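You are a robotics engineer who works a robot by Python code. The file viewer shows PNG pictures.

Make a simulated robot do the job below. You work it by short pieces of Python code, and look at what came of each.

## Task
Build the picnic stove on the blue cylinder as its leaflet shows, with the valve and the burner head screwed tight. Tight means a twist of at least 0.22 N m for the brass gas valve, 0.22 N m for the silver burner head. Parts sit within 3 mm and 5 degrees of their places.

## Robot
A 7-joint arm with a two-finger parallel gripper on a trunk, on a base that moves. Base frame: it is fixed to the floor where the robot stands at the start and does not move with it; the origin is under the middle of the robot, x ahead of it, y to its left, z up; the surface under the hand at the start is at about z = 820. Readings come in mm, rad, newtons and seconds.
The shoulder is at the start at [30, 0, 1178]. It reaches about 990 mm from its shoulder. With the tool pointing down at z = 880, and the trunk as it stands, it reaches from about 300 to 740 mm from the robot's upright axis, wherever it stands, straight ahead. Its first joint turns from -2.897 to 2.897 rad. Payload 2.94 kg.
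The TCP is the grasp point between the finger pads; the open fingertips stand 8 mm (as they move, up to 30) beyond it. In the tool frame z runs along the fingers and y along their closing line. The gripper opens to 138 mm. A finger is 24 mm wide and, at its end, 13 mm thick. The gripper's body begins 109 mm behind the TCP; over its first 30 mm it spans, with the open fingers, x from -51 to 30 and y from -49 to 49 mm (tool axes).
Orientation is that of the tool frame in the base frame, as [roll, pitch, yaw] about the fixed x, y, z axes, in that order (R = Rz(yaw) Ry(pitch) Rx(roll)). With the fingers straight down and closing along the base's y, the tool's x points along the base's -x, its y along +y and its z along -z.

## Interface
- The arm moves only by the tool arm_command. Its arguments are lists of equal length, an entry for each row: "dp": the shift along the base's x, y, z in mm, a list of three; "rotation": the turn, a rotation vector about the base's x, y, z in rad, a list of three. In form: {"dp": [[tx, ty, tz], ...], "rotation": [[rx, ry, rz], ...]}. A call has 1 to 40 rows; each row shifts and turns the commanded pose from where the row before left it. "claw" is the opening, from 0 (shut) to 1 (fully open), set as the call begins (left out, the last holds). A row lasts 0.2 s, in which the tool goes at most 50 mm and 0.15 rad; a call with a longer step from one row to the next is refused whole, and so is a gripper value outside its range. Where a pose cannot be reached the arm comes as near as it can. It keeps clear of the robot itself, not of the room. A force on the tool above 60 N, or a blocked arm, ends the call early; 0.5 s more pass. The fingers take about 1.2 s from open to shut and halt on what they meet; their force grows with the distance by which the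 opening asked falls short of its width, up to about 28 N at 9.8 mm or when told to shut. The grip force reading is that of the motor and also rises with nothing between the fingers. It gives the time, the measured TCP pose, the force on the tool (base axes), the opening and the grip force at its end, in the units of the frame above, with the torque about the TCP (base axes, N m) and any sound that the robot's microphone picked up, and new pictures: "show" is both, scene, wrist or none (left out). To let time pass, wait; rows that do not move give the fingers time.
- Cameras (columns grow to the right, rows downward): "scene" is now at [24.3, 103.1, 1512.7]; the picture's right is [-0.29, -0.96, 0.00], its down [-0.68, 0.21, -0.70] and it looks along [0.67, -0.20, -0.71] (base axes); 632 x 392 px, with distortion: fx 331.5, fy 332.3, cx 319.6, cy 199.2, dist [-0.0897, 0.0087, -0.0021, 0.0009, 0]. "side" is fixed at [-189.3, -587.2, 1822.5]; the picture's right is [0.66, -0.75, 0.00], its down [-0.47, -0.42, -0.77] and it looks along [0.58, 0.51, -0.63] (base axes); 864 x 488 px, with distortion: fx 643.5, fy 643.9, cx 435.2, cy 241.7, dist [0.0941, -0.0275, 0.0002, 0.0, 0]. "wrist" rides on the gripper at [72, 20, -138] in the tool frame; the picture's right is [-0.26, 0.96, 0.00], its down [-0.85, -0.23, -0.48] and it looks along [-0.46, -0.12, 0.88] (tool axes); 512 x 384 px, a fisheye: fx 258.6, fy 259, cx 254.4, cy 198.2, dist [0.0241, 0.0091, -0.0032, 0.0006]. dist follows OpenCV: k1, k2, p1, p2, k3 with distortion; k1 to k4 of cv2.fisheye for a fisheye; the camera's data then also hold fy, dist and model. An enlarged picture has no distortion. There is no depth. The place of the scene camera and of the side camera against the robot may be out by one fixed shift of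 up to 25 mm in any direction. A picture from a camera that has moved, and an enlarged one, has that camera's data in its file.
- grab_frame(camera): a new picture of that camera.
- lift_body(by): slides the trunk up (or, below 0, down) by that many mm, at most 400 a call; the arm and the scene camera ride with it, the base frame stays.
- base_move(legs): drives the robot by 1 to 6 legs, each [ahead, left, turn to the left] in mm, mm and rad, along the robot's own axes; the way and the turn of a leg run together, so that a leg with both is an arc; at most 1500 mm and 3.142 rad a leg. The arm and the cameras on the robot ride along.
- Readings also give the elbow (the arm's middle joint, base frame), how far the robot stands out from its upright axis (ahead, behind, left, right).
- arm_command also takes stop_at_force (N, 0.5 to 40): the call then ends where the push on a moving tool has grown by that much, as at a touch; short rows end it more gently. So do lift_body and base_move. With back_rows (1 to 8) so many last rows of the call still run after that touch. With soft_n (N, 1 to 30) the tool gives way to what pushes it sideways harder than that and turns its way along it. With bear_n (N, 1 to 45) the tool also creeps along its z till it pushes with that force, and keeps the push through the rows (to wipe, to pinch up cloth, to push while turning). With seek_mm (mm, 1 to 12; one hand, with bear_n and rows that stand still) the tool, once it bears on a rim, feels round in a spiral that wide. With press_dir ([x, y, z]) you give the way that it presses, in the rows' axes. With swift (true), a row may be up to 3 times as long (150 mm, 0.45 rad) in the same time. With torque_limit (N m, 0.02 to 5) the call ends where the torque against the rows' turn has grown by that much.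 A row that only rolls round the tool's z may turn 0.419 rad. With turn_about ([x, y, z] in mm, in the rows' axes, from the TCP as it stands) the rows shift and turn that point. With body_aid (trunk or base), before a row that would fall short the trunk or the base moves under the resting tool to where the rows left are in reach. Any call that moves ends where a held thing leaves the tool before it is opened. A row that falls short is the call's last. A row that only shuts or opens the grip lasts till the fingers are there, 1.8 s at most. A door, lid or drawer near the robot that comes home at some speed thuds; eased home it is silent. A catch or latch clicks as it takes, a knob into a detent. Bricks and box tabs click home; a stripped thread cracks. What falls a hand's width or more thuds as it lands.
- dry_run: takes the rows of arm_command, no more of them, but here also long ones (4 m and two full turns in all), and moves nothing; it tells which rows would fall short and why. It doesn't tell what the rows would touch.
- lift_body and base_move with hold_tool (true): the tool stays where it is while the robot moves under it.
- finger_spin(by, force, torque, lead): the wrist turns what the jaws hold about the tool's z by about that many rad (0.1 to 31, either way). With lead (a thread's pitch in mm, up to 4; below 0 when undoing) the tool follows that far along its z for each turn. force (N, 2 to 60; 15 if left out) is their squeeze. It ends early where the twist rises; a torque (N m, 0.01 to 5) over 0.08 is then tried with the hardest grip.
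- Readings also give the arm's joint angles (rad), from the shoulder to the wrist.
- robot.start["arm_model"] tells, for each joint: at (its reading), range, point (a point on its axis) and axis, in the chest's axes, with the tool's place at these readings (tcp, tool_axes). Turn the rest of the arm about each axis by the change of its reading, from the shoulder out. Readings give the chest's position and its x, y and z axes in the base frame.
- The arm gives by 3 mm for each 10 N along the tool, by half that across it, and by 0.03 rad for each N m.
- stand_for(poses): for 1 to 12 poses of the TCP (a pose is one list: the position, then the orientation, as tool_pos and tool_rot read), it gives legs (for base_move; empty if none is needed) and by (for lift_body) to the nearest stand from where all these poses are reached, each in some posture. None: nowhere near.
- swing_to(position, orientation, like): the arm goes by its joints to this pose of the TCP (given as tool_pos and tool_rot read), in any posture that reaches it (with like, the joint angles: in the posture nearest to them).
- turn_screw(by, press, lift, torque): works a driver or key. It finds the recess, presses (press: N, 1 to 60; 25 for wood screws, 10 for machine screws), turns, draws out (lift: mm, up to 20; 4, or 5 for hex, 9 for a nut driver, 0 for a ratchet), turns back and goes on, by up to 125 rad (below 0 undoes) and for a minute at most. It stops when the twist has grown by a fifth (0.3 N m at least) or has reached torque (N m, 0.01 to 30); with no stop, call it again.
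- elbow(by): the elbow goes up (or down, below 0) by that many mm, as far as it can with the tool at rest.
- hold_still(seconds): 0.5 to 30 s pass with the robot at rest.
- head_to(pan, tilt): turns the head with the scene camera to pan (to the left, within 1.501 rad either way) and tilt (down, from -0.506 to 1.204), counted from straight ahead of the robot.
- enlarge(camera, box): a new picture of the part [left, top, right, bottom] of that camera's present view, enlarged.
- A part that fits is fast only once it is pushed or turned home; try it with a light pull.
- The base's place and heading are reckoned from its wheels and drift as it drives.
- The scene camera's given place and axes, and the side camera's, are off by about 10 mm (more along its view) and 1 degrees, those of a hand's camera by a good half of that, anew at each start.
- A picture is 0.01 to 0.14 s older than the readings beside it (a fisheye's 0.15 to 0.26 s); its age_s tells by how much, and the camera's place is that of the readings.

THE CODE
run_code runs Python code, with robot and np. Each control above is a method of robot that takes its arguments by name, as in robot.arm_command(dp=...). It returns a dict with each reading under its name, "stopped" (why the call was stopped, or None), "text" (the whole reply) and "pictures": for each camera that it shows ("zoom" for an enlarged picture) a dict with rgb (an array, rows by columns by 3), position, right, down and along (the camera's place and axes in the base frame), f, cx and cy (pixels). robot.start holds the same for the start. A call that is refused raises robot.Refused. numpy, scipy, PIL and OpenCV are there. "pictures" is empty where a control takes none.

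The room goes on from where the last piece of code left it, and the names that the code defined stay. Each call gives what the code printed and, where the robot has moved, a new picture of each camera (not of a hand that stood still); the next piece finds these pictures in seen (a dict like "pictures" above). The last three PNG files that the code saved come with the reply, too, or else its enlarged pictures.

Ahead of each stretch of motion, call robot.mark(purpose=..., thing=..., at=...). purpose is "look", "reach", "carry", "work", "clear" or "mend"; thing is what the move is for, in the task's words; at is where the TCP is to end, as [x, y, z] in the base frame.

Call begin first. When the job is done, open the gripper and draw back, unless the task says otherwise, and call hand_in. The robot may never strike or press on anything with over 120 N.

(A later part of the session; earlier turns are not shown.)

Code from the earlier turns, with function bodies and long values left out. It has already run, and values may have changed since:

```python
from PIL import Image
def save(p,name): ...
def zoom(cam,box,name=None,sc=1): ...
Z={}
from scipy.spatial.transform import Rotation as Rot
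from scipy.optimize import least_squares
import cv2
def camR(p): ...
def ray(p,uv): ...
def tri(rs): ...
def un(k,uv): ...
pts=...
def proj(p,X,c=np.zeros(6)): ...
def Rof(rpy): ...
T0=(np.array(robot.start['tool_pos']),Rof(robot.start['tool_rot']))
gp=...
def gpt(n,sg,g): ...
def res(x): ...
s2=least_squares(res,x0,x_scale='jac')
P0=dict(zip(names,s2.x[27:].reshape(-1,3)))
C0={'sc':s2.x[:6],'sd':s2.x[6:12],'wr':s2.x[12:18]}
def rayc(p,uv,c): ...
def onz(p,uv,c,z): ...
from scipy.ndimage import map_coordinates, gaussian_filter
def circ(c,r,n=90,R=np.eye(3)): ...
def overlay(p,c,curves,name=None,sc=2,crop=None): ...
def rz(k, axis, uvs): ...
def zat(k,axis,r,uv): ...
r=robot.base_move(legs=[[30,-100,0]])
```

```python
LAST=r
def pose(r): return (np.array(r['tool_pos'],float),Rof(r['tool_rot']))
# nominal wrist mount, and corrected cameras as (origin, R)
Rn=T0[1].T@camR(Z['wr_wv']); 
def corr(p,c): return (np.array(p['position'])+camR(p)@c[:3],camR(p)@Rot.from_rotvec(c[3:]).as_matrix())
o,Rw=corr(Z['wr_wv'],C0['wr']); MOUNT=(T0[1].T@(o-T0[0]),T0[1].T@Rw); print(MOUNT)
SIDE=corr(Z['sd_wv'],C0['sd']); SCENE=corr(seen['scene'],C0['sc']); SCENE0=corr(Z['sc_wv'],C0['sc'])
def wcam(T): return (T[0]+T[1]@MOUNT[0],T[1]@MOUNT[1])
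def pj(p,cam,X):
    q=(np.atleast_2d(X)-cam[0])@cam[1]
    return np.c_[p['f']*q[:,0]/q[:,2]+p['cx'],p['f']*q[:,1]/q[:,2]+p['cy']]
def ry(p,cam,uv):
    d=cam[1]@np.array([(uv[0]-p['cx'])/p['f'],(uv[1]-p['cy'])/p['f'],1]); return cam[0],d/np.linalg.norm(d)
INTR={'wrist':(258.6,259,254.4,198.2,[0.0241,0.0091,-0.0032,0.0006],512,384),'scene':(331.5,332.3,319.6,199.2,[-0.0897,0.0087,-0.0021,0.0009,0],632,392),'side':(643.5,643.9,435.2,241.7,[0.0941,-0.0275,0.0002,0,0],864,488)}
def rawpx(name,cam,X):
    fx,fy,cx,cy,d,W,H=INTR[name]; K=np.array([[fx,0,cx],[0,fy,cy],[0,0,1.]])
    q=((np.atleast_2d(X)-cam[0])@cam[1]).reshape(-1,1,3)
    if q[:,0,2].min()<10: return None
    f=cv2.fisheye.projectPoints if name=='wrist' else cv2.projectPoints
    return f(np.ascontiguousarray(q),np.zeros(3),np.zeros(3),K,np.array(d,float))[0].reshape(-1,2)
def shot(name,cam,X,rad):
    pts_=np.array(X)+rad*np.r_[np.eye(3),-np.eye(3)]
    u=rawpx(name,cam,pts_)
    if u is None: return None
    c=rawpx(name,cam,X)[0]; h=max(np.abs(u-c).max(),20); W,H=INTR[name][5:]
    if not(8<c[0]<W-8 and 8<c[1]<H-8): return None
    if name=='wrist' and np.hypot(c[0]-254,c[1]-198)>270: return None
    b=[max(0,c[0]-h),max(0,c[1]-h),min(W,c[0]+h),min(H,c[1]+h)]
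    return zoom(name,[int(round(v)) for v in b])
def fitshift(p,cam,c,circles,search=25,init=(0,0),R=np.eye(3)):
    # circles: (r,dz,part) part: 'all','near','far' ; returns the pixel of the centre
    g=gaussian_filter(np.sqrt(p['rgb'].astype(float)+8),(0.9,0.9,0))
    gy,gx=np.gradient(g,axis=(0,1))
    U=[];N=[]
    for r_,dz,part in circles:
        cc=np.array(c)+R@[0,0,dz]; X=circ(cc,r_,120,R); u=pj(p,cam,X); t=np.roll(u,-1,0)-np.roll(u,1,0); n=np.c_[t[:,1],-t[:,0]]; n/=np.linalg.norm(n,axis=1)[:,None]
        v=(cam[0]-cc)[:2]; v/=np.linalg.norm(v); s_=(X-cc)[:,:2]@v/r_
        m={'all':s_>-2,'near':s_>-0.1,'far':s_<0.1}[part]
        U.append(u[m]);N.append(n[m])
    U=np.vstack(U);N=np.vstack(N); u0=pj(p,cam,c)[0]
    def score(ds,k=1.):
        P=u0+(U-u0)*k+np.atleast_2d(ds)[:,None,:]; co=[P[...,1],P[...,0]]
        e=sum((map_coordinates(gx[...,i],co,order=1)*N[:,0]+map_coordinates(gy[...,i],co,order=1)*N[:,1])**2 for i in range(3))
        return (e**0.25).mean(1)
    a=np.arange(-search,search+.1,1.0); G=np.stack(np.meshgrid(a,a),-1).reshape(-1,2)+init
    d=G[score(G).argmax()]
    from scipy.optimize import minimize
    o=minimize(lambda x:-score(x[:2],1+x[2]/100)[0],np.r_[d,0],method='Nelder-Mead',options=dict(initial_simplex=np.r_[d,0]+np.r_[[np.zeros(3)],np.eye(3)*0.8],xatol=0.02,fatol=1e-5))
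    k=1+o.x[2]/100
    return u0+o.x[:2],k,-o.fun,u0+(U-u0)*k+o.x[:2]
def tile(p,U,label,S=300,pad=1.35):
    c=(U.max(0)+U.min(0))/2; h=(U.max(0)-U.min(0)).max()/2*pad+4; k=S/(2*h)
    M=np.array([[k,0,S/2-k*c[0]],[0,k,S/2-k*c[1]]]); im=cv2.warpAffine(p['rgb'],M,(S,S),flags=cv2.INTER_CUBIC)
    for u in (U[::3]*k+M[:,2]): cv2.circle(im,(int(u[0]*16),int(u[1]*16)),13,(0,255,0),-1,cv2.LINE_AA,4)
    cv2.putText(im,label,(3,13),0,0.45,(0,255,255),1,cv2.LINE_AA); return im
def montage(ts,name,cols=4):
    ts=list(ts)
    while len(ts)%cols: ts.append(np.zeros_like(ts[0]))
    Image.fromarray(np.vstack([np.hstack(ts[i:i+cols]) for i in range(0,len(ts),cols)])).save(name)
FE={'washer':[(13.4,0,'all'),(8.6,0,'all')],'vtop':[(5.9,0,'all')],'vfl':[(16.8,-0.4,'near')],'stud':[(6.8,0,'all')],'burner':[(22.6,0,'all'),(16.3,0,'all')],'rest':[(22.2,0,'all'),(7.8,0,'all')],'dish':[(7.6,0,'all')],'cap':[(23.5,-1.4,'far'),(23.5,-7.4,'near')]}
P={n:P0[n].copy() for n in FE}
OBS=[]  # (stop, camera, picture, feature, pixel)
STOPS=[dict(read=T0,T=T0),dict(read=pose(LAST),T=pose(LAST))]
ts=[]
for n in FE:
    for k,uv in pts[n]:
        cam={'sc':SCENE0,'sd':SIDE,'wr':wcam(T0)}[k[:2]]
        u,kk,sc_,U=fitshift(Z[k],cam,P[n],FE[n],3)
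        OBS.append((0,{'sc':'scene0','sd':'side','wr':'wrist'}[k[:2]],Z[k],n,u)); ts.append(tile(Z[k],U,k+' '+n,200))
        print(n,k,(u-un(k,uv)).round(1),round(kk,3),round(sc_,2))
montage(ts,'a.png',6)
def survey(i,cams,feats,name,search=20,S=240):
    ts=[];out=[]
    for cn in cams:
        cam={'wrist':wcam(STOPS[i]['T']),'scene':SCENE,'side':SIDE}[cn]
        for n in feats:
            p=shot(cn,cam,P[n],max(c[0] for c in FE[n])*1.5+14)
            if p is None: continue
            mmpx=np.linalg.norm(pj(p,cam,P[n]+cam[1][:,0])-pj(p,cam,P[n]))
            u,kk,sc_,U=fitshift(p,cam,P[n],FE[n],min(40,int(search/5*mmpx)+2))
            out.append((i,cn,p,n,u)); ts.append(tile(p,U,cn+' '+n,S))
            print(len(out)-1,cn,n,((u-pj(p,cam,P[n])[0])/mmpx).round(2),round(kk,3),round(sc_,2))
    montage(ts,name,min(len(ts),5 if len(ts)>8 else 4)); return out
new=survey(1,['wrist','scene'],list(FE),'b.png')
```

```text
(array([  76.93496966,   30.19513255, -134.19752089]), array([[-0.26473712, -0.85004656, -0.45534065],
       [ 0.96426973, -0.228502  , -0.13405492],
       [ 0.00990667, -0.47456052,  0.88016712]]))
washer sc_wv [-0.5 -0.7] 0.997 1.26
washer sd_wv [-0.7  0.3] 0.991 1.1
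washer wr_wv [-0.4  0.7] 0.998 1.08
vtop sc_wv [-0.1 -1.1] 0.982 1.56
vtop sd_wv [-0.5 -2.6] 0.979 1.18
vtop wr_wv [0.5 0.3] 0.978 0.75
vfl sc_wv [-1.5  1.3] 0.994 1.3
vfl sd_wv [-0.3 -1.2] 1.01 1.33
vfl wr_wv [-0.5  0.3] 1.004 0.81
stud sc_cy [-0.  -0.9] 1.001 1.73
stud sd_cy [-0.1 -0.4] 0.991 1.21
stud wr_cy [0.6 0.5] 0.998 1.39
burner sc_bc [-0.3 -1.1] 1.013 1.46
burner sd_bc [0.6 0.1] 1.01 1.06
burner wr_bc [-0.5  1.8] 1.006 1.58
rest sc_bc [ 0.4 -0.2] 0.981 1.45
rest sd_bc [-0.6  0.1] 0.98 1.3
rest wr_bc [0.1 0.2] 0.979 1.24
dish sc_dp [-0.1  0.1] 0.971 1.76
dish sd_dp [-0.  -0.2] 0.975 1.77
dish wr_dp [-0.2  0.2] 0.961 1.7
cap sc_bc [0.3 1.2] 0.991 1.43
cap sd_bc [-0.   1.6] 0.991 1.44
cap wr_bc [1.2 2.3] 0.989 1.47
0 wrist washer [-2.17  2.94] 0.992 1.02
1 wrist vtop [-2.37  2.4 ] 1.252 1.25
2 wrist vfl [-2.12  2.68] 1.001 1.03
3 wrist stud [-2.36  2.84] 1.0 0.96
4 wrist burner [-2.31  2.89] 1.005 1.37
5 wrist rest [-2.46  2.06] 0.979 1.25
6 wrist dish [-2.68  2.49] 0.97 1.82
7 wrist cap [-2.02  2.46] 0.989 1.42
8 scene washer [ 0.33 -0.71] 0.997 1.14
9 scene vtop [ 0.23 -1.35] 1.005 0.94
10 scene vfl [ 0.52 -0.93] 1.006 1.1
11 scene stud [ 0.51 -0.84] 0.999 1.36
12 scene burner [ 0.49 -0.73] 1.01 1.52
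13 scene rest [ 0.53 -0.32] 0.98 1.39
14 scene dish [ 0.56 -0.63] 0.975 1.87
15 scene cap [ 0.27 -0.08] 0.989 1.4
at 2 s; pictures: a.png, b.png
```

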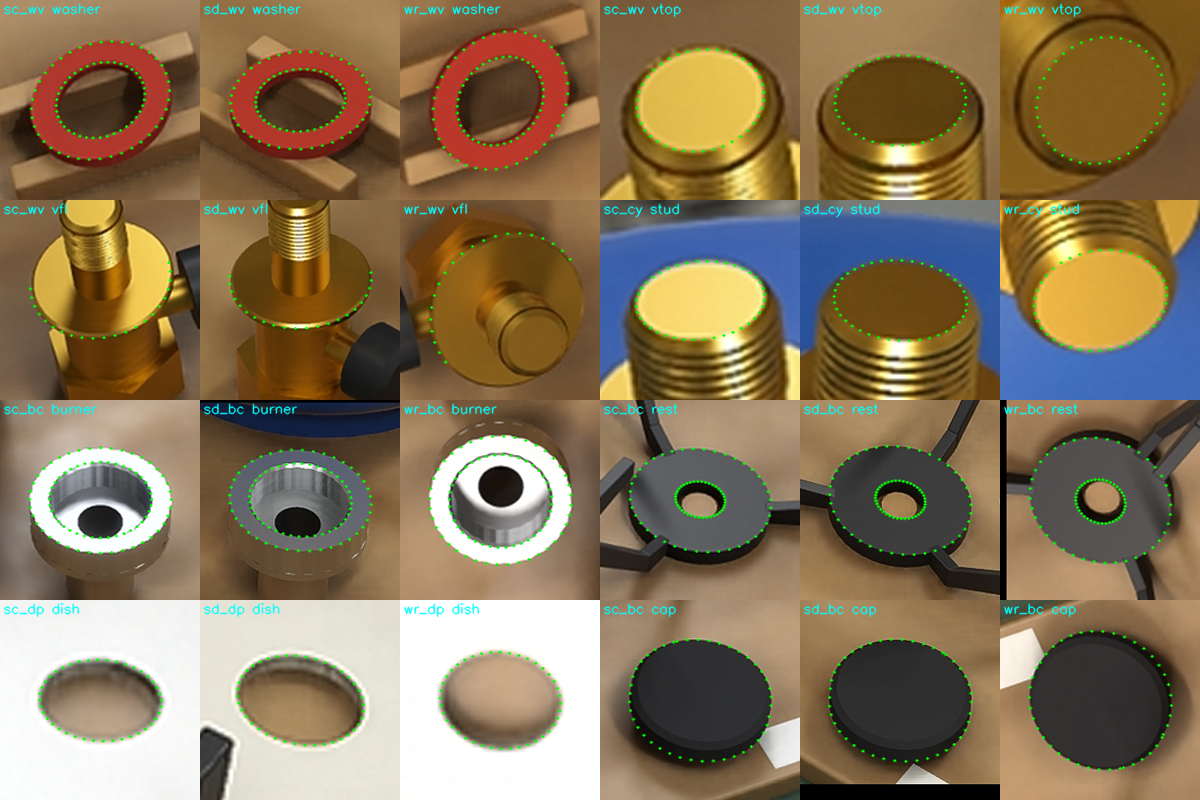

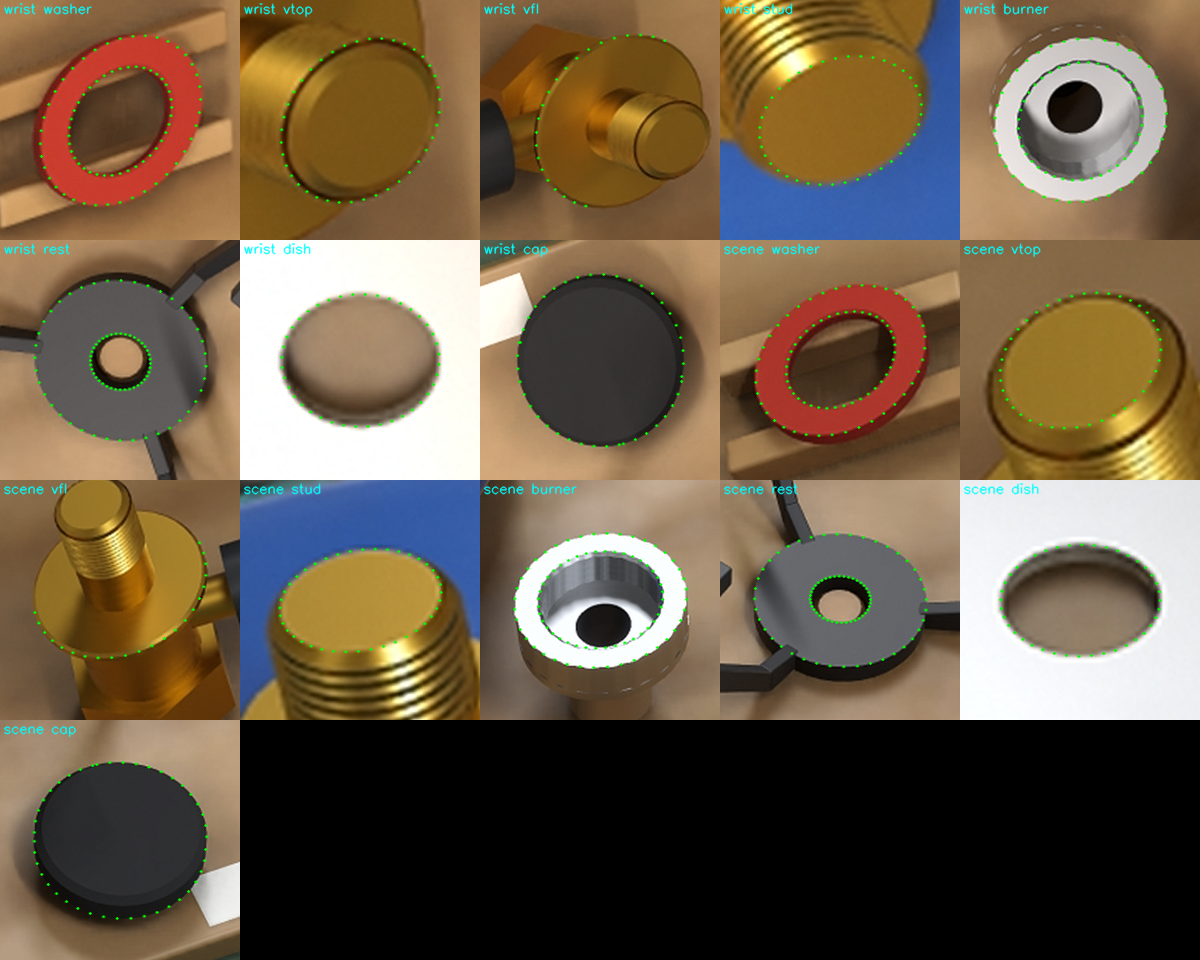

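```python
OBS+=[o for j,o in enumerate(new) if j!=1]
def Rdown(psi): return Rot.from_euler('z',psi).as_matrix()@np.diag([-1.,1,-1])
CMD=[np.array([471.3,-146.0,1223.6]),Rdown(0.0022)]
def brief(r):
    keep=('clock','tool_pos','tool_rot','force','moment','finger_gap','grip_force','joint angles','chest position')
    skip=('elbow','trunk travel','robot x','stands out','chest axes','head pan')
    print(' | '.join(l for l in r['text'].split('\n') if not l.startswith(skip)))
def plan(target,R1=None,via=None,speed=220,n=None,wmax=0.14):
    p0,R0=CMD; R1=R0 if R1 is None else R1
    cp=np.array([p0]+list(via or [])+[target],float)
    t=np.linspace(0,1,400); from math import comb
    m=len(cp)-1; B=sum(comb(m,i)*(t**i*(1-t)**(m-i))[:,None]*cp[i] for i in range(m+1))
    L=np.r_[0,np.cumsum(np.linalg.norm(np.diff(B,axis=0),axis=1))]+t*1e-6
    rv=Rot.from_matrix(R1@R0.T).as_rotvec()
    def prof(n):
        u=(np.arange(n)+.5)/n; w=np.minimum(1,np.minimum(u,1-u)/0.25); w=np.sin(w*np.pi/2); return np.r_[0,np.cumsum(w)]/w.sum()
    if n is None:
        n=2
        while n<40 and (np.diff(prof(n)).max()*L[-1]>speed*0.2 or np.diff(prof(n)).max()*np.linalg.norm(rv)>wmax): n+=1
    s_=prof(n); X=np.stack([np.interp(s_*L[-1],L,B[:,i]) for i in range(3)],1)
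    return np.diff(X,axis=0).tolist(),(np.diff(s_)[:,None]*rv).tolist(),R1
def go(target,R1=None,via=None,speed=220,n=None,wmax=0.14,gap=None,dry=False,hold=0,**kw):
    global LAST
    dp,ro,R1=plan(np.array(target,float),R1,via,speed,n,wmax)
    dp+=[[0,0,0]]*hold; ro+=[[0,0,0]]*hold
    if dry: print(len(dp),robot.dry_run(dp=dp,rotation=ro)['text']); return
    if gap is not None: kw['claw']=float(np.clip(gap/138,0,1))
    r=robot.arm_command(dp=dp,rotation=ro,**kw); LAST=r
    if r['stopped']: CMD[:]=pose(r); print('STOPPED',r['stopped'])
    else: CMD[:]=[np.array(target,float),R1]
    brief(r); print('  read-cmd',(pose(r)[0]-CMD[0]).round(1),Rot.from_matrix(pose(r)[1]@CMD[1].T).as_rotvec().round(4))
    return r
def newstop():
    STOPS.append(dict(read=pose(LAST),T=pose(LAST),cmd=(CMD[0].copy(),CMD[1].copy()),gap=LAST['finger_gap'])); return len(STOPS)-1
PSI=np.pi/2+0.065
robot.mark(purpose='reach',thing='red washer',at=[492,132,869])
r=go([492,132,915],Rdown(PSI),via=[[492,125,1060]],gap=40)
i=newstop()
new=survey(i,['wrist'],list(FE),'a.png',search=35)
def gshot(cn,i,name,rad=55,z=-15):
    T=STOPS[i]['T']; cam={'wrist':wcam(T),'scene':SCENE,'side':SIDE}[cn]
    p=shot(cn,cam,T[0]+T[1]@[0,0,z],rad)
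    if name: Image.fromarray(p['rgb']).save(name)
    return p
Z['sd_g3']=gshot('side',i,'b.png'); Z['wr_g3']=gshot('wrist',i,'c.png',rad=50,z=0)
```

```text
clock: 5.2 | tool_pos: [490.8, 134.7, 914.9] | tool_rot: [-3.14, -0.005, -1.504] | force: [-1.1, 0.7, -0.7] | moment: [0.04, -0.02, 0.0] | finger_gap: 40.3 | grip_force: 0.1 | joint angles: [-0.293, 0.674, 0.258, 1.822, -0.264, 0.679, -0.93] | joints allow a turn about the tool's z of: [4.887, -2.618] | chest position: [30.3, -99.8, 1178.7]
  read-cmd [-1.2  2.7 -0.1] [-0.0049 -0.0019  0.0018]
0 wrist washer [-0.36 -0.02] 0.983 0.9
1 wrist vtop [ 0.06 -0.07] 1.117 0.91
2 wrist vfl [-0.49  1.17] 0.98 0.93
at 5 s; pictures: scene, wrist, side, a.png, b.png, c.png
```

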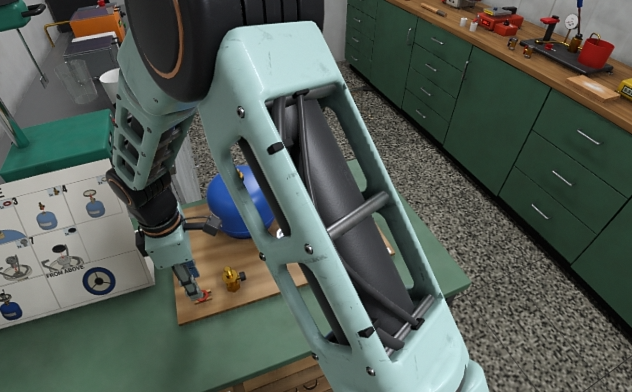

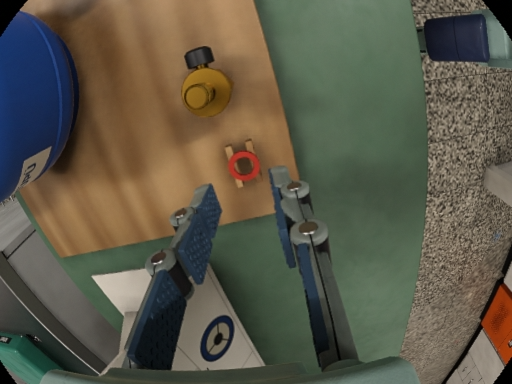

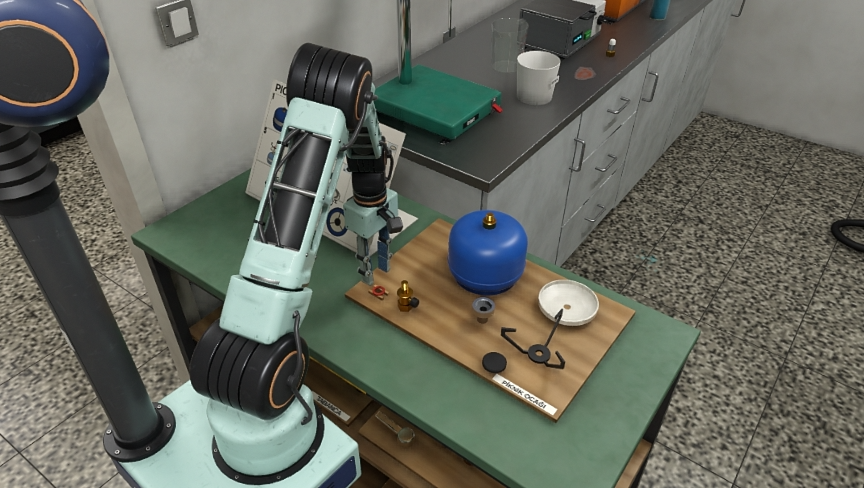

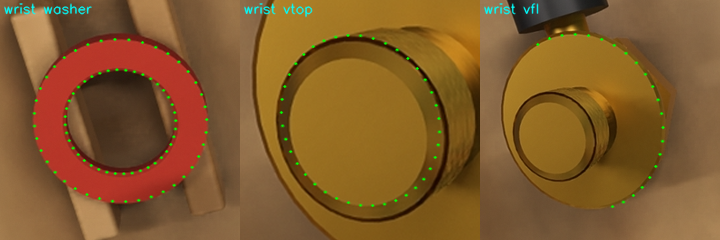

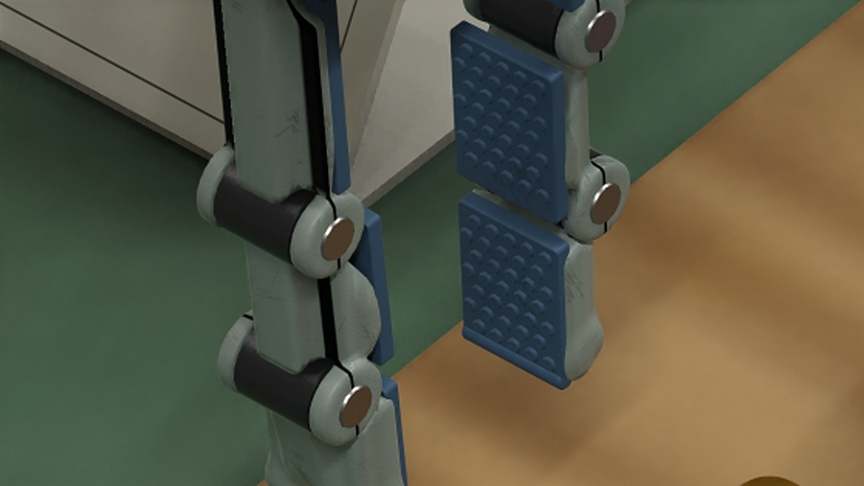

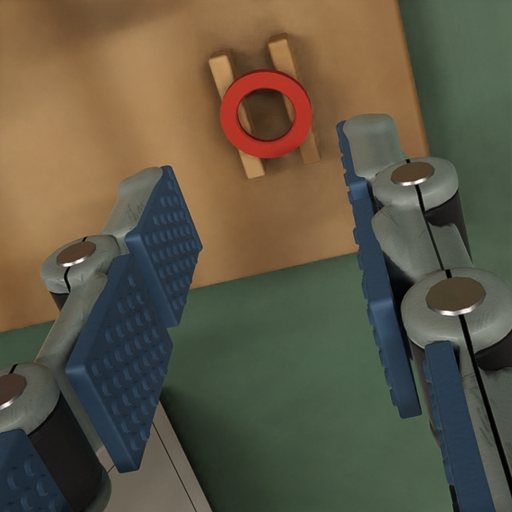

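```python
FE['vtop']=[(5.8,0,'all')]; FE['vfl']=[(16.8,-0.4,'all')]; FE['rest']=[(21.75,0,'all'),(7.65,0,'all')]; FE['dish']=[(7.4,0,'all')]; FE['burner']=[(22.8,0,'all'),(16.45,0,'all')]
OBS.append(new[0])
p=new[2][2]; u,kk,sc_,U=fitshift(p,wcam(STOPS[2]['T']),P['vfl'],FE['vfl'],15); OBS.append((2,'wrist',p,'vfl',u)); ts=[tile(p,U,'vfl',200)]
p=new[1][2]; u,kk,sc_,U=fitshift(p,wcam(STOPS[2]['T']),P['vtop'],[(5.7,0,'all'),(7.2,-1.4,'all')],15); OBS.append((2,'wrist',p,'vtop',u)); ts.append(tile(p,U,'vtop',200))
GOBS=[]
for (n,sg),l in gp.items():
    for k,uv in l: GOBS.append((0,{'sc':'scene0','sd':'side','wr':'wrist'}[k[:2]],Z[k],n,sg,np.array(un(k,uv))))
for n,sg,uv in [('K',1,(339,238)),('D',1,(357,406)),('K',-1,(601,32)),('D',-1,(606,203)),('Tp',-1,(566,389)),('Tm',-1,(462,337))]: GOBS.append((2,'side',Z['sd_g3'],n,sg,np.array(uv,float)))
for n,sg,uv in [('K',1,(456,294)),('D',1,(412,173)),('D',-1,(76,252)),('Tp',-1,(170,166)),('Tm',-1,(203,248)),('Tp',1,(336,123))]: GOBS.append((2,'wrist',Z['wr_g3'],n,sg,np.array(uv,float)))
for n in ['bfr','tip1','tip2','tip3']:
    P[n]=P0[n].copy()
    for k,uv in pts[n]: OBS.append((0,{'sc':'scene0','sd':'side','wr':'wrist'}[k[:2]],Z[k],n,np.array(un(k,uv))))
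G=s2.x[18:27].copy(); STOPS[0]['gap']=STOPS[1]['gap']=137.9
for S in STOPS: S['f']=np.array([(S['gap']-137.9)/2,0 if S['gap']>137 else 20.])
def upd(c,x): return (c[0]+x[:3],Rot.from_rotvec(x[3:6]/300).as_matrix()@c[1])
VERT=[('vtop','vfl')]
def BA(verbose=True):
    global SIDE,SCENE,SCENE0,MOUNT,G
    nm=list(P); ns=len(STOPS)
    def unpack(x):
        cams={'side':upd(SIDE,x[0:6]),'scene':upd(SCENE,x[6:12]),'scene0':upd(SCENE0,x[12:18])}; M=upd(MOUNT,x[18:24]); g=G+x[24:33]
        Ts=[upd(S['T'],x[33+8*i:39+8*i]) for i,S in enumerate(STOPS)]; fs=[S['f']+x[39+8*i:41+8*i] for i,S in enumerate(STOPS)]
        PP={n:P[n]+x[33+8*ns+3*j:36+8*ns+3*j] for j,n in enumerate(nm)}
        return cams,M,g,Ts,fs,PP
    def f(x):
        cams,M,g,Ts,fs,PP=unpack(x); r=[]
        W=[(T[0]+T[1]@M[0],T[1]@M[1]) for T in Ts]
        def e(p,cam,X,u):
            q=(X-cam[0])@cam[1]; return np.array([q[0]-(u[0]-p['cx'])/p['f']*q[2],q[1]-(u[1]-p['cy'])/p['f']*q[2]])
        for i,cn,p,n,u in OBS: r.append(e(p,W[i] if cn=='wrist' else cams[cn],PP[n],u)/(0.4 if n[:3] in('cap','tip','bfr') else 0.15))
        for i,cn,p,n,sg,u in GOBS:
            X=Ts[i][0]+Ts[i][1]@(gpt(n,sg,g)+[0,sg*fs[i][0],fs[i][1]]); r.append(e(p,W[i] if cn=='wrist' else cams[cn],X,u)/(0.15 if n in 'KD' else 0.4))
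        for i,S in enumerate(STOPS):
            r.append((Ts[i][0]-S['read'][0])/(1.5 if i==0 else 0.8)); r.append(Rot.from_matrix(Ts[i][1]@S['read'][1].T).as_rotvec()/0.003)
            r.append([(fs[i][0]-(S['gap']-137.9)/2)/(0.01 if i<2 else 0.5),(fs[i][1]-S['f'][1])/(0.01 if i<2 else 20)])
        for a,b in VERT: r.append((PP[a]-PP[b])[:2]/0.15)
        r.append([(g[7]-69)/0.4,(g[8]-7.5)/0.7,(PP['tip1'][2]-PP['tip2'][2])/0.5,(PP['tip1'][2]-PP['tip3'][2])/0.5]); r.append(x/200)
        return np.concatenate(r)
    s=least_squares(f,np.zeros(33+8*ns+3*len(nm)),loss='soft_l1',f_scale=2,max_nfev=15)
    cams,MOUNT,G,Ts,fs,PP=unpack(s.x); SIDE,SCENE,SCENE0=cams['side'],cams['scene'],cams['scene0']; P.update(PP)
    for S,T,ff in zip(STOPS,Ts,fs): S['T']=T; S['f']=ff
    print('cost',round(s.cost,1),len(s.fun),'mount',MOUNT[0].round(2),'G',G.round(1))
    rr=np.linalg.norm(s.fun[:2*(len(OBS)+len(GOBS))].reshape(-1,2),axis=1)
    print('bad',[(j,o[0],o[1],o[3],round(v,1)) for j,(o,v) in enumerate(zip(OBS+GOBS,rr)) if v>3])
    for i,S in list(enumerate(STOPS))[-4:]: print(i,S['T'][0].round(2),'-read',(S['T'][0]-S['read'][0]).round(1),Rot.from_matrix(S['T'][1]@S['read'][1].T).as_rotvec().round(4),'gap',S['gap'],round(137.9+2*S['f'][0],1),'tip',round(G[8]+S['f'][1],1))
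    if verbose: print({n:P[n].round(1).tolist() for n in nm})
BA()
RX=np.array([[0,0,1.],[1,0,0],[0,1,0]])
def caps(i,cams,search=3,S=160):
    T=STOPS[i]['T']; ff=STOPS[i]['f']; out=[]; ts=[]
    for cn in cams:
        cam={'wrist':wcam(T),'scene':SCENE,'side':SIDE}[cn]
        if (cam[0]-T[0])@T[1][:,0]<30: continue
        for n,sg in [('K',1),('D',1),('K',-1),('D',-1)]:
            X=T[0]+T[1]@(gpt(n,sg,G)+[0,sg*ff[0],ff[1]]); p=shot(cn,cam,X,14)
            if p is None: continue
            mmpx=np.linalg.norm(pj(p,cam,X+cam[1][:,0])-pj(p,cam,X))
            u,kk,sc_,U=fitshift(p,cam,X,[(4.1,0,'all')],int(min(25,(search if cn!='wrist' else 1)*mmpx)),R=T[1]@RX)
            out.append((i,cn,p,n,sg,u)); ts.append(tile(p,U,'%d %s %s%d'%(len(out)-1,cn,n,sg),S,1.6)); print(len(out)-1,cn,n,sg,((u-pj(p,cam,X)[0])/mmpx).round(2),round(kk,3),round(sc_,2))
    return out,ts
o,t=caps(2,['side','wrist'],1,200); montage(ts+t,'a.png',5)
```

```text
cost 30.9 297 mount [  77.39   30.34 -134.87] G [ 13.3  83.8 -69.3  13.4  82.7 -29.4  12.2  69.5   7.5]
bad [(6, 0, 'scene0', 'vfl', np.float64(3.1))]
0 [ 441.44  -47.8  1223.75] -read [ 0.5 -0.7  1.1] [-0.0003  0.0001 -0.0006] gap 137.9 137.9 tip 7.5
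1 [ 471.68 -144.49 1223.9 ] -read [-0.3  0.8 -0.2] [0.0003 0.0007 0.0019] gap 137.9 137.9 tip 7.5
2 [490.97 134.14 914.82] -read [ 0.2 -0.6 -0.1] [ 0.0017 -0.0003 -0.0003] gap 40.3 40.4 tip 29.1
{'washer': [492.9, 131.7, 842.8], 'vtop': [502.4, 62.3, 904.1], 'vfl': [502.4, 62.4, 875.5], 'stud': [700.4, 0.0, 996.9], 'burner': [581.9, -83.1, 873.8], 'rest': [580.3, -223.3, 838.1], 'dish': [726.6, -196.2, 835.3], 'cap': [499.9, -173.8, 846.6], 'bfr': [814.9, -307.6, 830.9], 'tip1': [657.2, -218.4, 898.4], 'tip2': [545.7, -292.7, 898.5], 'tip3': [537.2, -158.6, 898.3]}
0 side K 1 [-0.13  0.1 ] 0.96 1.17
1 side D 1 [-0.22  0.29] 0.961 1.22
2 side K -1 [-0.12  0.17] 0.964 1.16
3 side D -1 [-0.16  0.25] 0.969 1.19
4 wrist K 1 [-0.03  0.15] 1.045 0.89
5 wrist D 1 [-0.05 -0.19] 0.956 1.08
6 wrist K -1 [-0.26 -0.14] 0.958 1.09
7 wrist D -1 [-0.25 -0.15] 0.955 1.12
at 5 s; pictures: a.png
```

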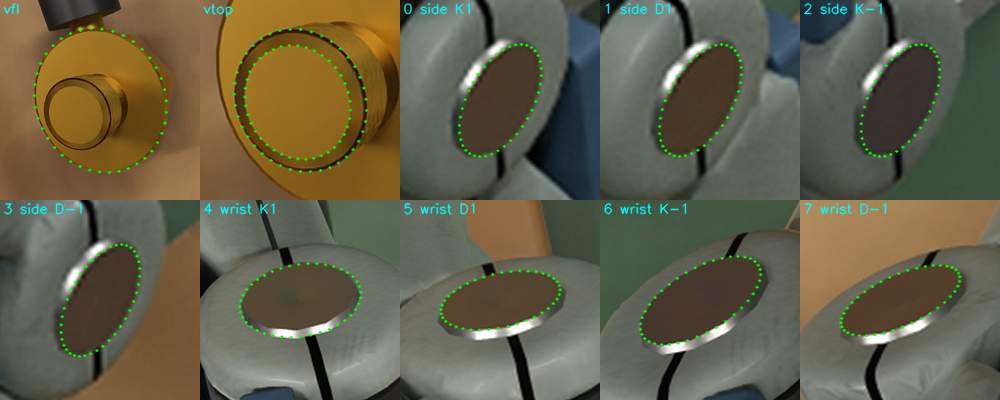

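```python
GOBS=[g_ for g_ in GOBS if not(g_[0]==2 and g_[3] in 'KD' and not(g_[1]=='wrist' and g_[3]=='K'))]+[x for j,x in enumerate(o) if j!=4]
def sync(i=-1): CMD[:]=[STOPS[i]['T'][0].copy(),STOPS[i]['T'][1].copy()]
def grip(gap,rows=1):
    global LAST
    LAST=robot.arm_command(dp=[[0,0,0]]*rows,rotation=[[0,0,0]]*rows,claw=float(np.clip(gap/138,0,1))); brief(LAST); return LAST
sync()
r=go([492.9,131.7,867.3],Rdown(PSI),via=[[492.9,131.7,890]],speed=70)
i=newstop()
new=survey(i,['wrist'],['washer','vfl'],'a.png',search=10)
o,t=caps(i,['side','wrist'],2,200); montage(t,'b.png',4)
Z['sd_g4']=gshot('side',i,'c.png',rad=40,z=20)
```

```text
clock: 6.4 | tool_pos: [493.8, 131.1, 866.2] | tool_rot: [-3.14, 0.004, -1.506] | force: [-0.1, 0.1, 0.0] | moment: [0.04, 0.0, -0.04] | finger_gap: 40.3 | grip_force: 0.2 | joint angles: [-0.302, 0.773, 0.232, 1.817, -0.293, 0.583, -0.918] | joints allow a turn about the tool's z of: [5.061, -2.618] | chest position: [30.4, -99.8, 1178.8]
  read-cmd [ 0.9 -0.6 -1.1] [ 0.0041 -0.0013 -0.0002]
0 wrist washer [-0.84 -1.41] 0.986 0.85
1 wrist vfl [ 0.1  -0.01] 0.959 0.97
Traceback (most recent call last):
  File "code18", line 11, in <module>
    o,t=caps(i,['side','wrist'],2,200); montage(t,'b.png',4)
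        ~~~~^^^^^^^^^^^^^^^^^^^^^^^^^^
  File "code17", line 51, in caps
    T=STOPS[i]['T']; ff=STOPS[i]['f']; out=[]; ts=[]
                        ~~~~~~~~^^^^^
KeyError: 'f'
at 6 s; pictures: scene, wrist, side, a.png
```

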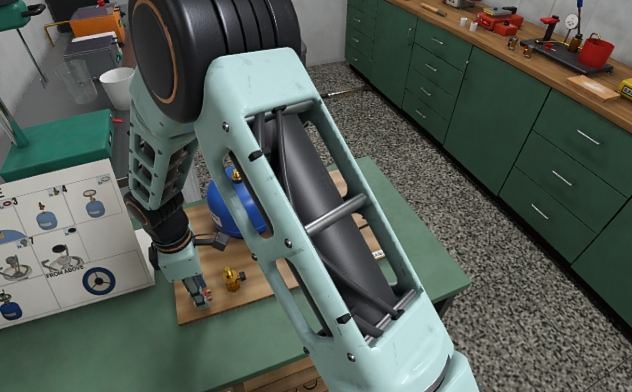

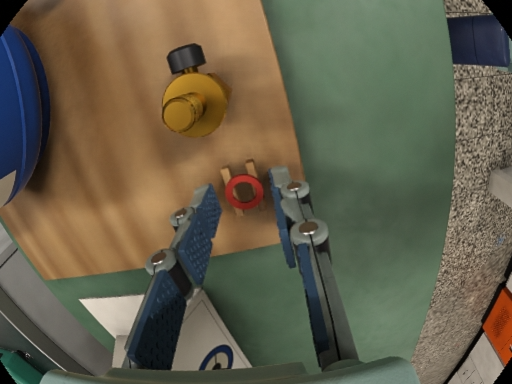

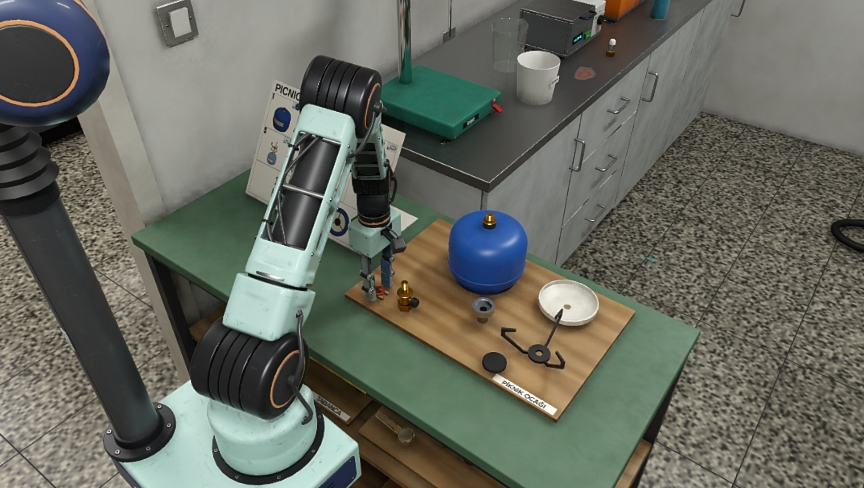

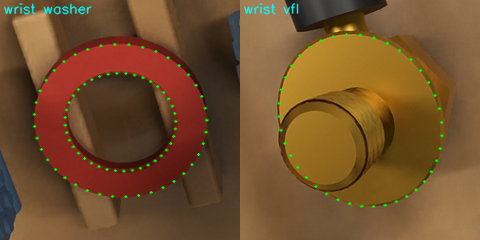

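```python
def tipdz(gap): 
    y=gap/2+14.7-35; return np.sqrt(65.9**2-y*y)-np.sqrt(65.9**2-48.7**2)
def newstop():
    g=LAST['finger_gap']
    STOPS.append(dict(read=pose(LAST),T=pose(LAST),cmd=(CMD[0].copy(),CMD[1].copy()),gap=g,f=np.array([(g-137.9)/2,tipdz(g)]))); return len(STOPS)-1
STOPS[i]['f']=STOPS[2]['f'].copy()
OBS.append(new[0])
o,t=caps(i,['side','wrist'],2,200)
p=new[1][2]; u,kk,sc_,U=fitshift(p,wcam(STOPS[i]['T']),P['vfl'],FE['vfl'],25); t.append(tile(p,U,'vfl',200)); ov=(i,'wrist',p,'vfl',u); print(kk)
montage(t,'b.png',5)
Z['sd_g4']=gshot('side',i,'c.png',rad=40,z=20)
GOBS+=[x for j,x in enumerate(o) if j!=4]; OBS.append(ov); BA()
T=STOPS[i]['T']; print('washer in tool',T[1].T@(P['washer']-T[0]))
```

```text
0 side K 1 [-0.22 -0.26] 0.958 1.19
1 side D 1 [-0.25 -0.19] 0.95 1.17
2 side K -1 [-0.21 -0.19] 0.963 1.15
3 side D -1 [-0.18 -0.21] 0.953 1.11
4 wrist K 1 [0.01 0.14] 1.046 0.89
5 wrist D 1 [-0.01 -0.2 ] 0.956 1.07
6 wrist K -1 [-0.22 -0.15] 0.958 1.07
7 wrist D -1 [-0.21 -0.17] 0.953 1.07
0.9587626315063961
cost 47.1 333 mount [  77.69   30.57 -134.89] G [ 13.4  83.9 -69.3  13.5  82.8 -29.4  12.2  69.5   7.5]
bad [(54, 3, 'wrist', 'washer', np.float64(5.0))]
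0 [ 441.33  -47.81 1223.6 ] -read [ 0.4 -0.7  0.9] [-0.0004  0.0005 -0.0012] gap 137.9 137.9 tip 7.5
1 [ 471.5  -144.58 1223.9 ] -read [-0.5  0.7 -0.2] [0.     0.0012 0.0012] gap 137.9 137.9 tip 7.5
2 [491.24 134.16 914.3 ] -read [ 0.4 -0.5 -0.6] [-0.0009 -0.0021 -0.0004] gap 40.3 40.4 tip 29.2
3 [493.73 131.15 866.75] -read [-0.1  0.1  0.5] [0.0028 0.0021 0.0022] gap 40.3 40.5 tip 29.4
{'washer': [493.4, 131.5, 842.0], 'vtop': [502.7, 62.1, 903.6], 'vfl': [502.7, 62.2, 875.0], 'stud': [700.9, -0.3, 996.7], 'burner': [582.2, -83.6, 873.4], 'rest': [580.5, -224.0, 837.7], 'dish': [727.1, -197.0, 835.1], 'cap': [500.1, -174.3, 846.2], 'bfr': [815.3, -308.6, 830.8], 'tip1': [657.6, -219.1, 898.1], 'tip2': [545.8, -293.4, 898.2], 'tip3': [537.3, -159.1, 898.0]}
washer in tool [-0.22626383  0.25785135 24.7168496 ]
at 6 s; pictures: b.png, c.png
```

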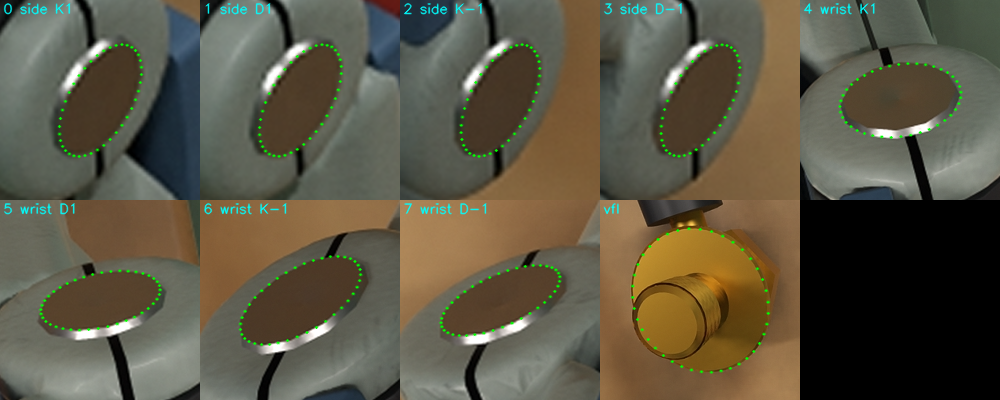

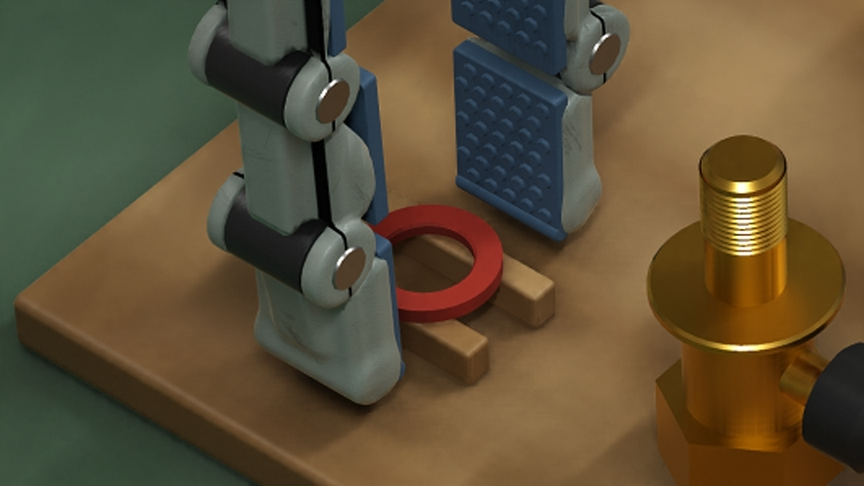

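```python
FE['washer']=[(13.4,0,'far'),(13.4,-3.5,'near'),(8.6,0,'near'),(8.6,-3.5,'far')]
ts=[]
for j,ob in enumerate(OBS):
    if ob[3]=='washer':
        cam={'wrist':wcam(STOPS[ob[0]]['T']),'scene':SCENE,'side':SIDE,'scene0':SCENE0}[ob[1]]
        u,kk,sc_,U=fitshift(ob[2],cam,P['washer'],FE['washer']+[(13.4,0,'near'),(8.6,0,'far')],10); print(ob[:2],(u-ob[4]).round(1),round(kk,3)); OBS[j]=ob[:4]+(u,); ts.append(tile(ob[2],U,'w',200))
FE['washer']+=[(13.4,0,'near'),(8.6,0,'far')]
BA()
r=grip(20)
Z['wr_w1']=gshot('wrist',-1,'c.png',rad=25,z=25)
montage(ts,'a.png',4)
```

```text
(0, 'scene0') [-0.2 -0.5] 1.005
(0, 'side') [-0.  -0.4] 0.996
(0, 'wrist') [ 0.2 -0.1] 1.004
(1, 'wrist') [0.7 0. ] 1.004
(1, 'scene') [-0.3 -0.8] 1.005
(2, 'wrist') [-0.2  1.7] 1.005
(3, 'wrist') [0.2 1.1] 0.996
cost 45.3 333 mount [  77.66   30.57 -134.9 ] G [ 13.4  83.9 -69.3  13.5  82.8 -29.3  12.2  69.5   7.5]
bad [(54, 3, 'wrist', 'washer', np.float64(4.9))]
0 [ 441.3   -47.86 1223.6 ] -read [ 0.4 -0.8  0.9] [-0.0002  0.0003 -0.0013] gap 137.9 137.9 tip 7.5
1 [ 471.52 -144.6  1223.89] -read [-0.5  0.7 -0.2] [0.0001 0.0011 0.0012] gap 137.9 137.9 tip 7.5
2 [491.23 134.17 914.29] -read [ 0.4 -0.5 -0.6] [-0.0013 -0.0017 -0.0003] gap 40.3 40.4 tip 29.2
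3 [493.73 131.17 866.77] -read [-0.1  0.1  0.6] [0.0028 0.0019 0.002 ] gap 40.3 40.5 tip 29.5
{'washer': [493.4, 131.6, 842.3], 'vtop': [502.7, 62.1, 903.6], 'vfl': [502.7, 62.2, 874.9], 'stud': [700.9, -0.3, 996.7], 'burner': [582.2, -83.6, 873.4], 'rest': [580.5, -224.0, 837.6], 'dish': [727.0, -197.0, 835.0], 'cap': [500.1, -174.3, 846.1], 'bfr': [815.3, -308.6, 830.7], 'tip1': [657.6, -219.1, 898.0], 'tip2': [545.7, -293.4, 898.1], 'tip3': [537.3, -159.1, 897.9]}
clock: 7.2 | tool_pos: [493.8, 131.1, 866.3] | tool_rot: [-3.14, 0.004, -1.506] | force: [0.6, -0.5, -0.2] | mean force: [0.05, 0.13, -0.03] | moment: [0.0, 0.0, -0.03] | finger_gap: 27.2 | grip_force: 16.4 | joint angles: [-0.302, 0.771, 0.232, 1.817, -0.293, 0.583, -0.918] | joints allow a turn about the tool's z of: [5.061, -2.618] | chest position: [30.3, -99.7, 1178.7]
at 7 s; pictures: scene, wrist, side, c.png, a.png
```

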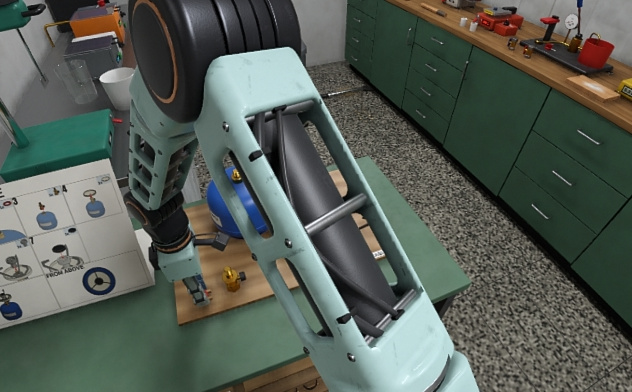

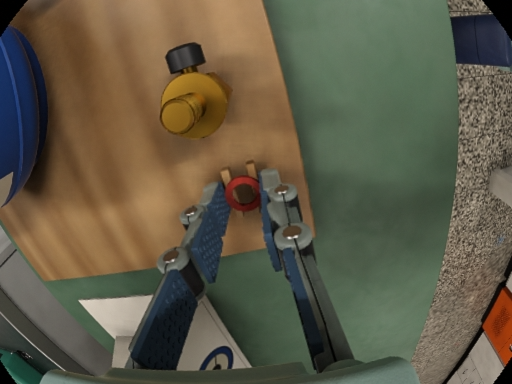

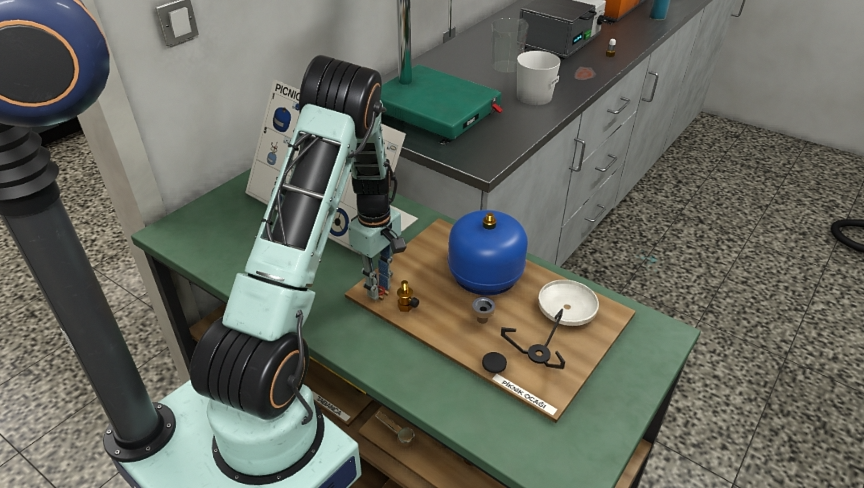

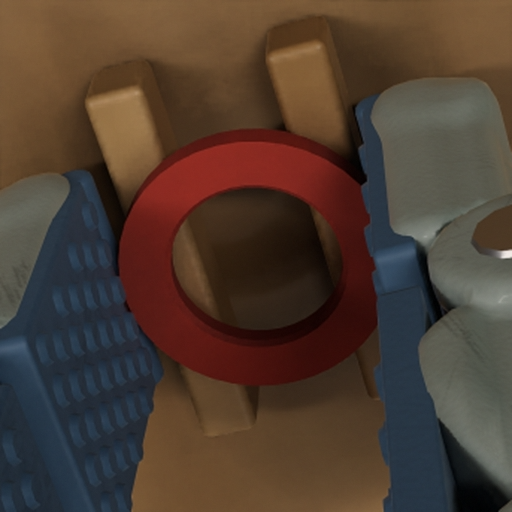

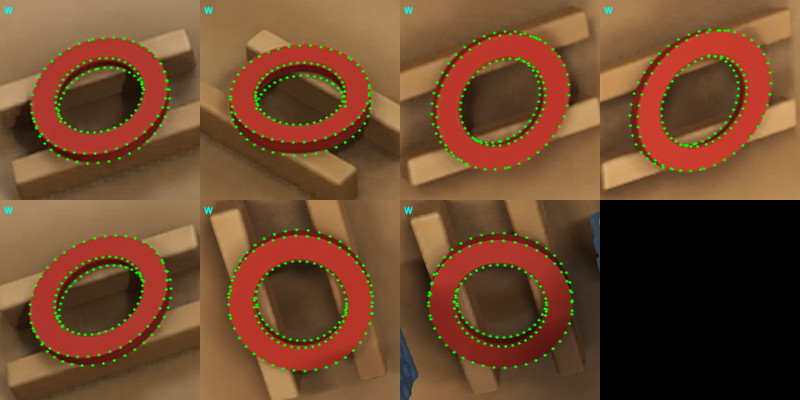

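```python
OBS.pop(54)
FE['washer']=[(13.4,0,'all'),(13.4,-3,'near'),(8.6,0,'all'),(8.6,-3,'far')]
sync()
robot.mark(purpose='carry',thing='red washer',at=[701,0,1011])
r=go([700.9,-0.3,1030.5],Rdown(PSI),via=[[493,131,1080],[680,10,1100]])
i=newstop()
new=survey(i,['wrist'],['stud','burner','rest','dish','cap','vfl'],'a.png',search=20)
o,t=caps(i,['side','wrist'],2,200)
Z['sd_w2']=gshot('side',i,'b.png',rad=40,z=30); Z['wr_w2']=gshot('wrist',i,'c.png',rad=25,z=30); Z['sc_w2']=gshot('scene',i,None,rad=30,z=30)
```

```text
clock: 9.8 | tool_pos: [701.3, -1.7, 1030.8] | tool_rot: [3.138, 0.0, -1.506] | force: [0.4, 0.2, -0.5] | moment: [0.01, -0.02, 0.0] | finger_gap: 27.2 | grip_force: 15.8 | joint angles: [-0.019, 0.92, 0.278, 0.963, -0.229, 1.29, -1.377] | joints allow a turn about the tool's z of: [4.712, -1.745] | chest position: [30.2, -99.7, 1178.8]
  read-cmd [ 0.4 -1.4  0.3] [-0.0002  0.0036 -0.0002]
0 wrist stud [-1.14 -0.42] 0.989 0.77
1 wrist burner [-2.79  0.83] 1.0 1.49
2 wrist vfl [-4.   -0.64] 0.995 1.01
0 side K 1 [ 0.81 -0.35] 0.955 1.22
1 side D 1 [ 0.58 -0.15] 0.973 1.23
2 side K -1 [0.14 0.29] 0.974 1.22
3 side D -1 [0.16 0.18] 0.943 1.24
4 wrist K 1 [-0.51  0.2 ] 1.05 0.83
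5 wrist D 1 [-0.51 -0.02] 0.956 1.07
6 wrist K -1 [ 0.47 -0.32] 0.958 1.17
7 wrist D -1 [ 0.45 -0.27] 0.958 1.13
at 10 s; pictures: scene, wrist, side, a.png, b.png, c.png
```

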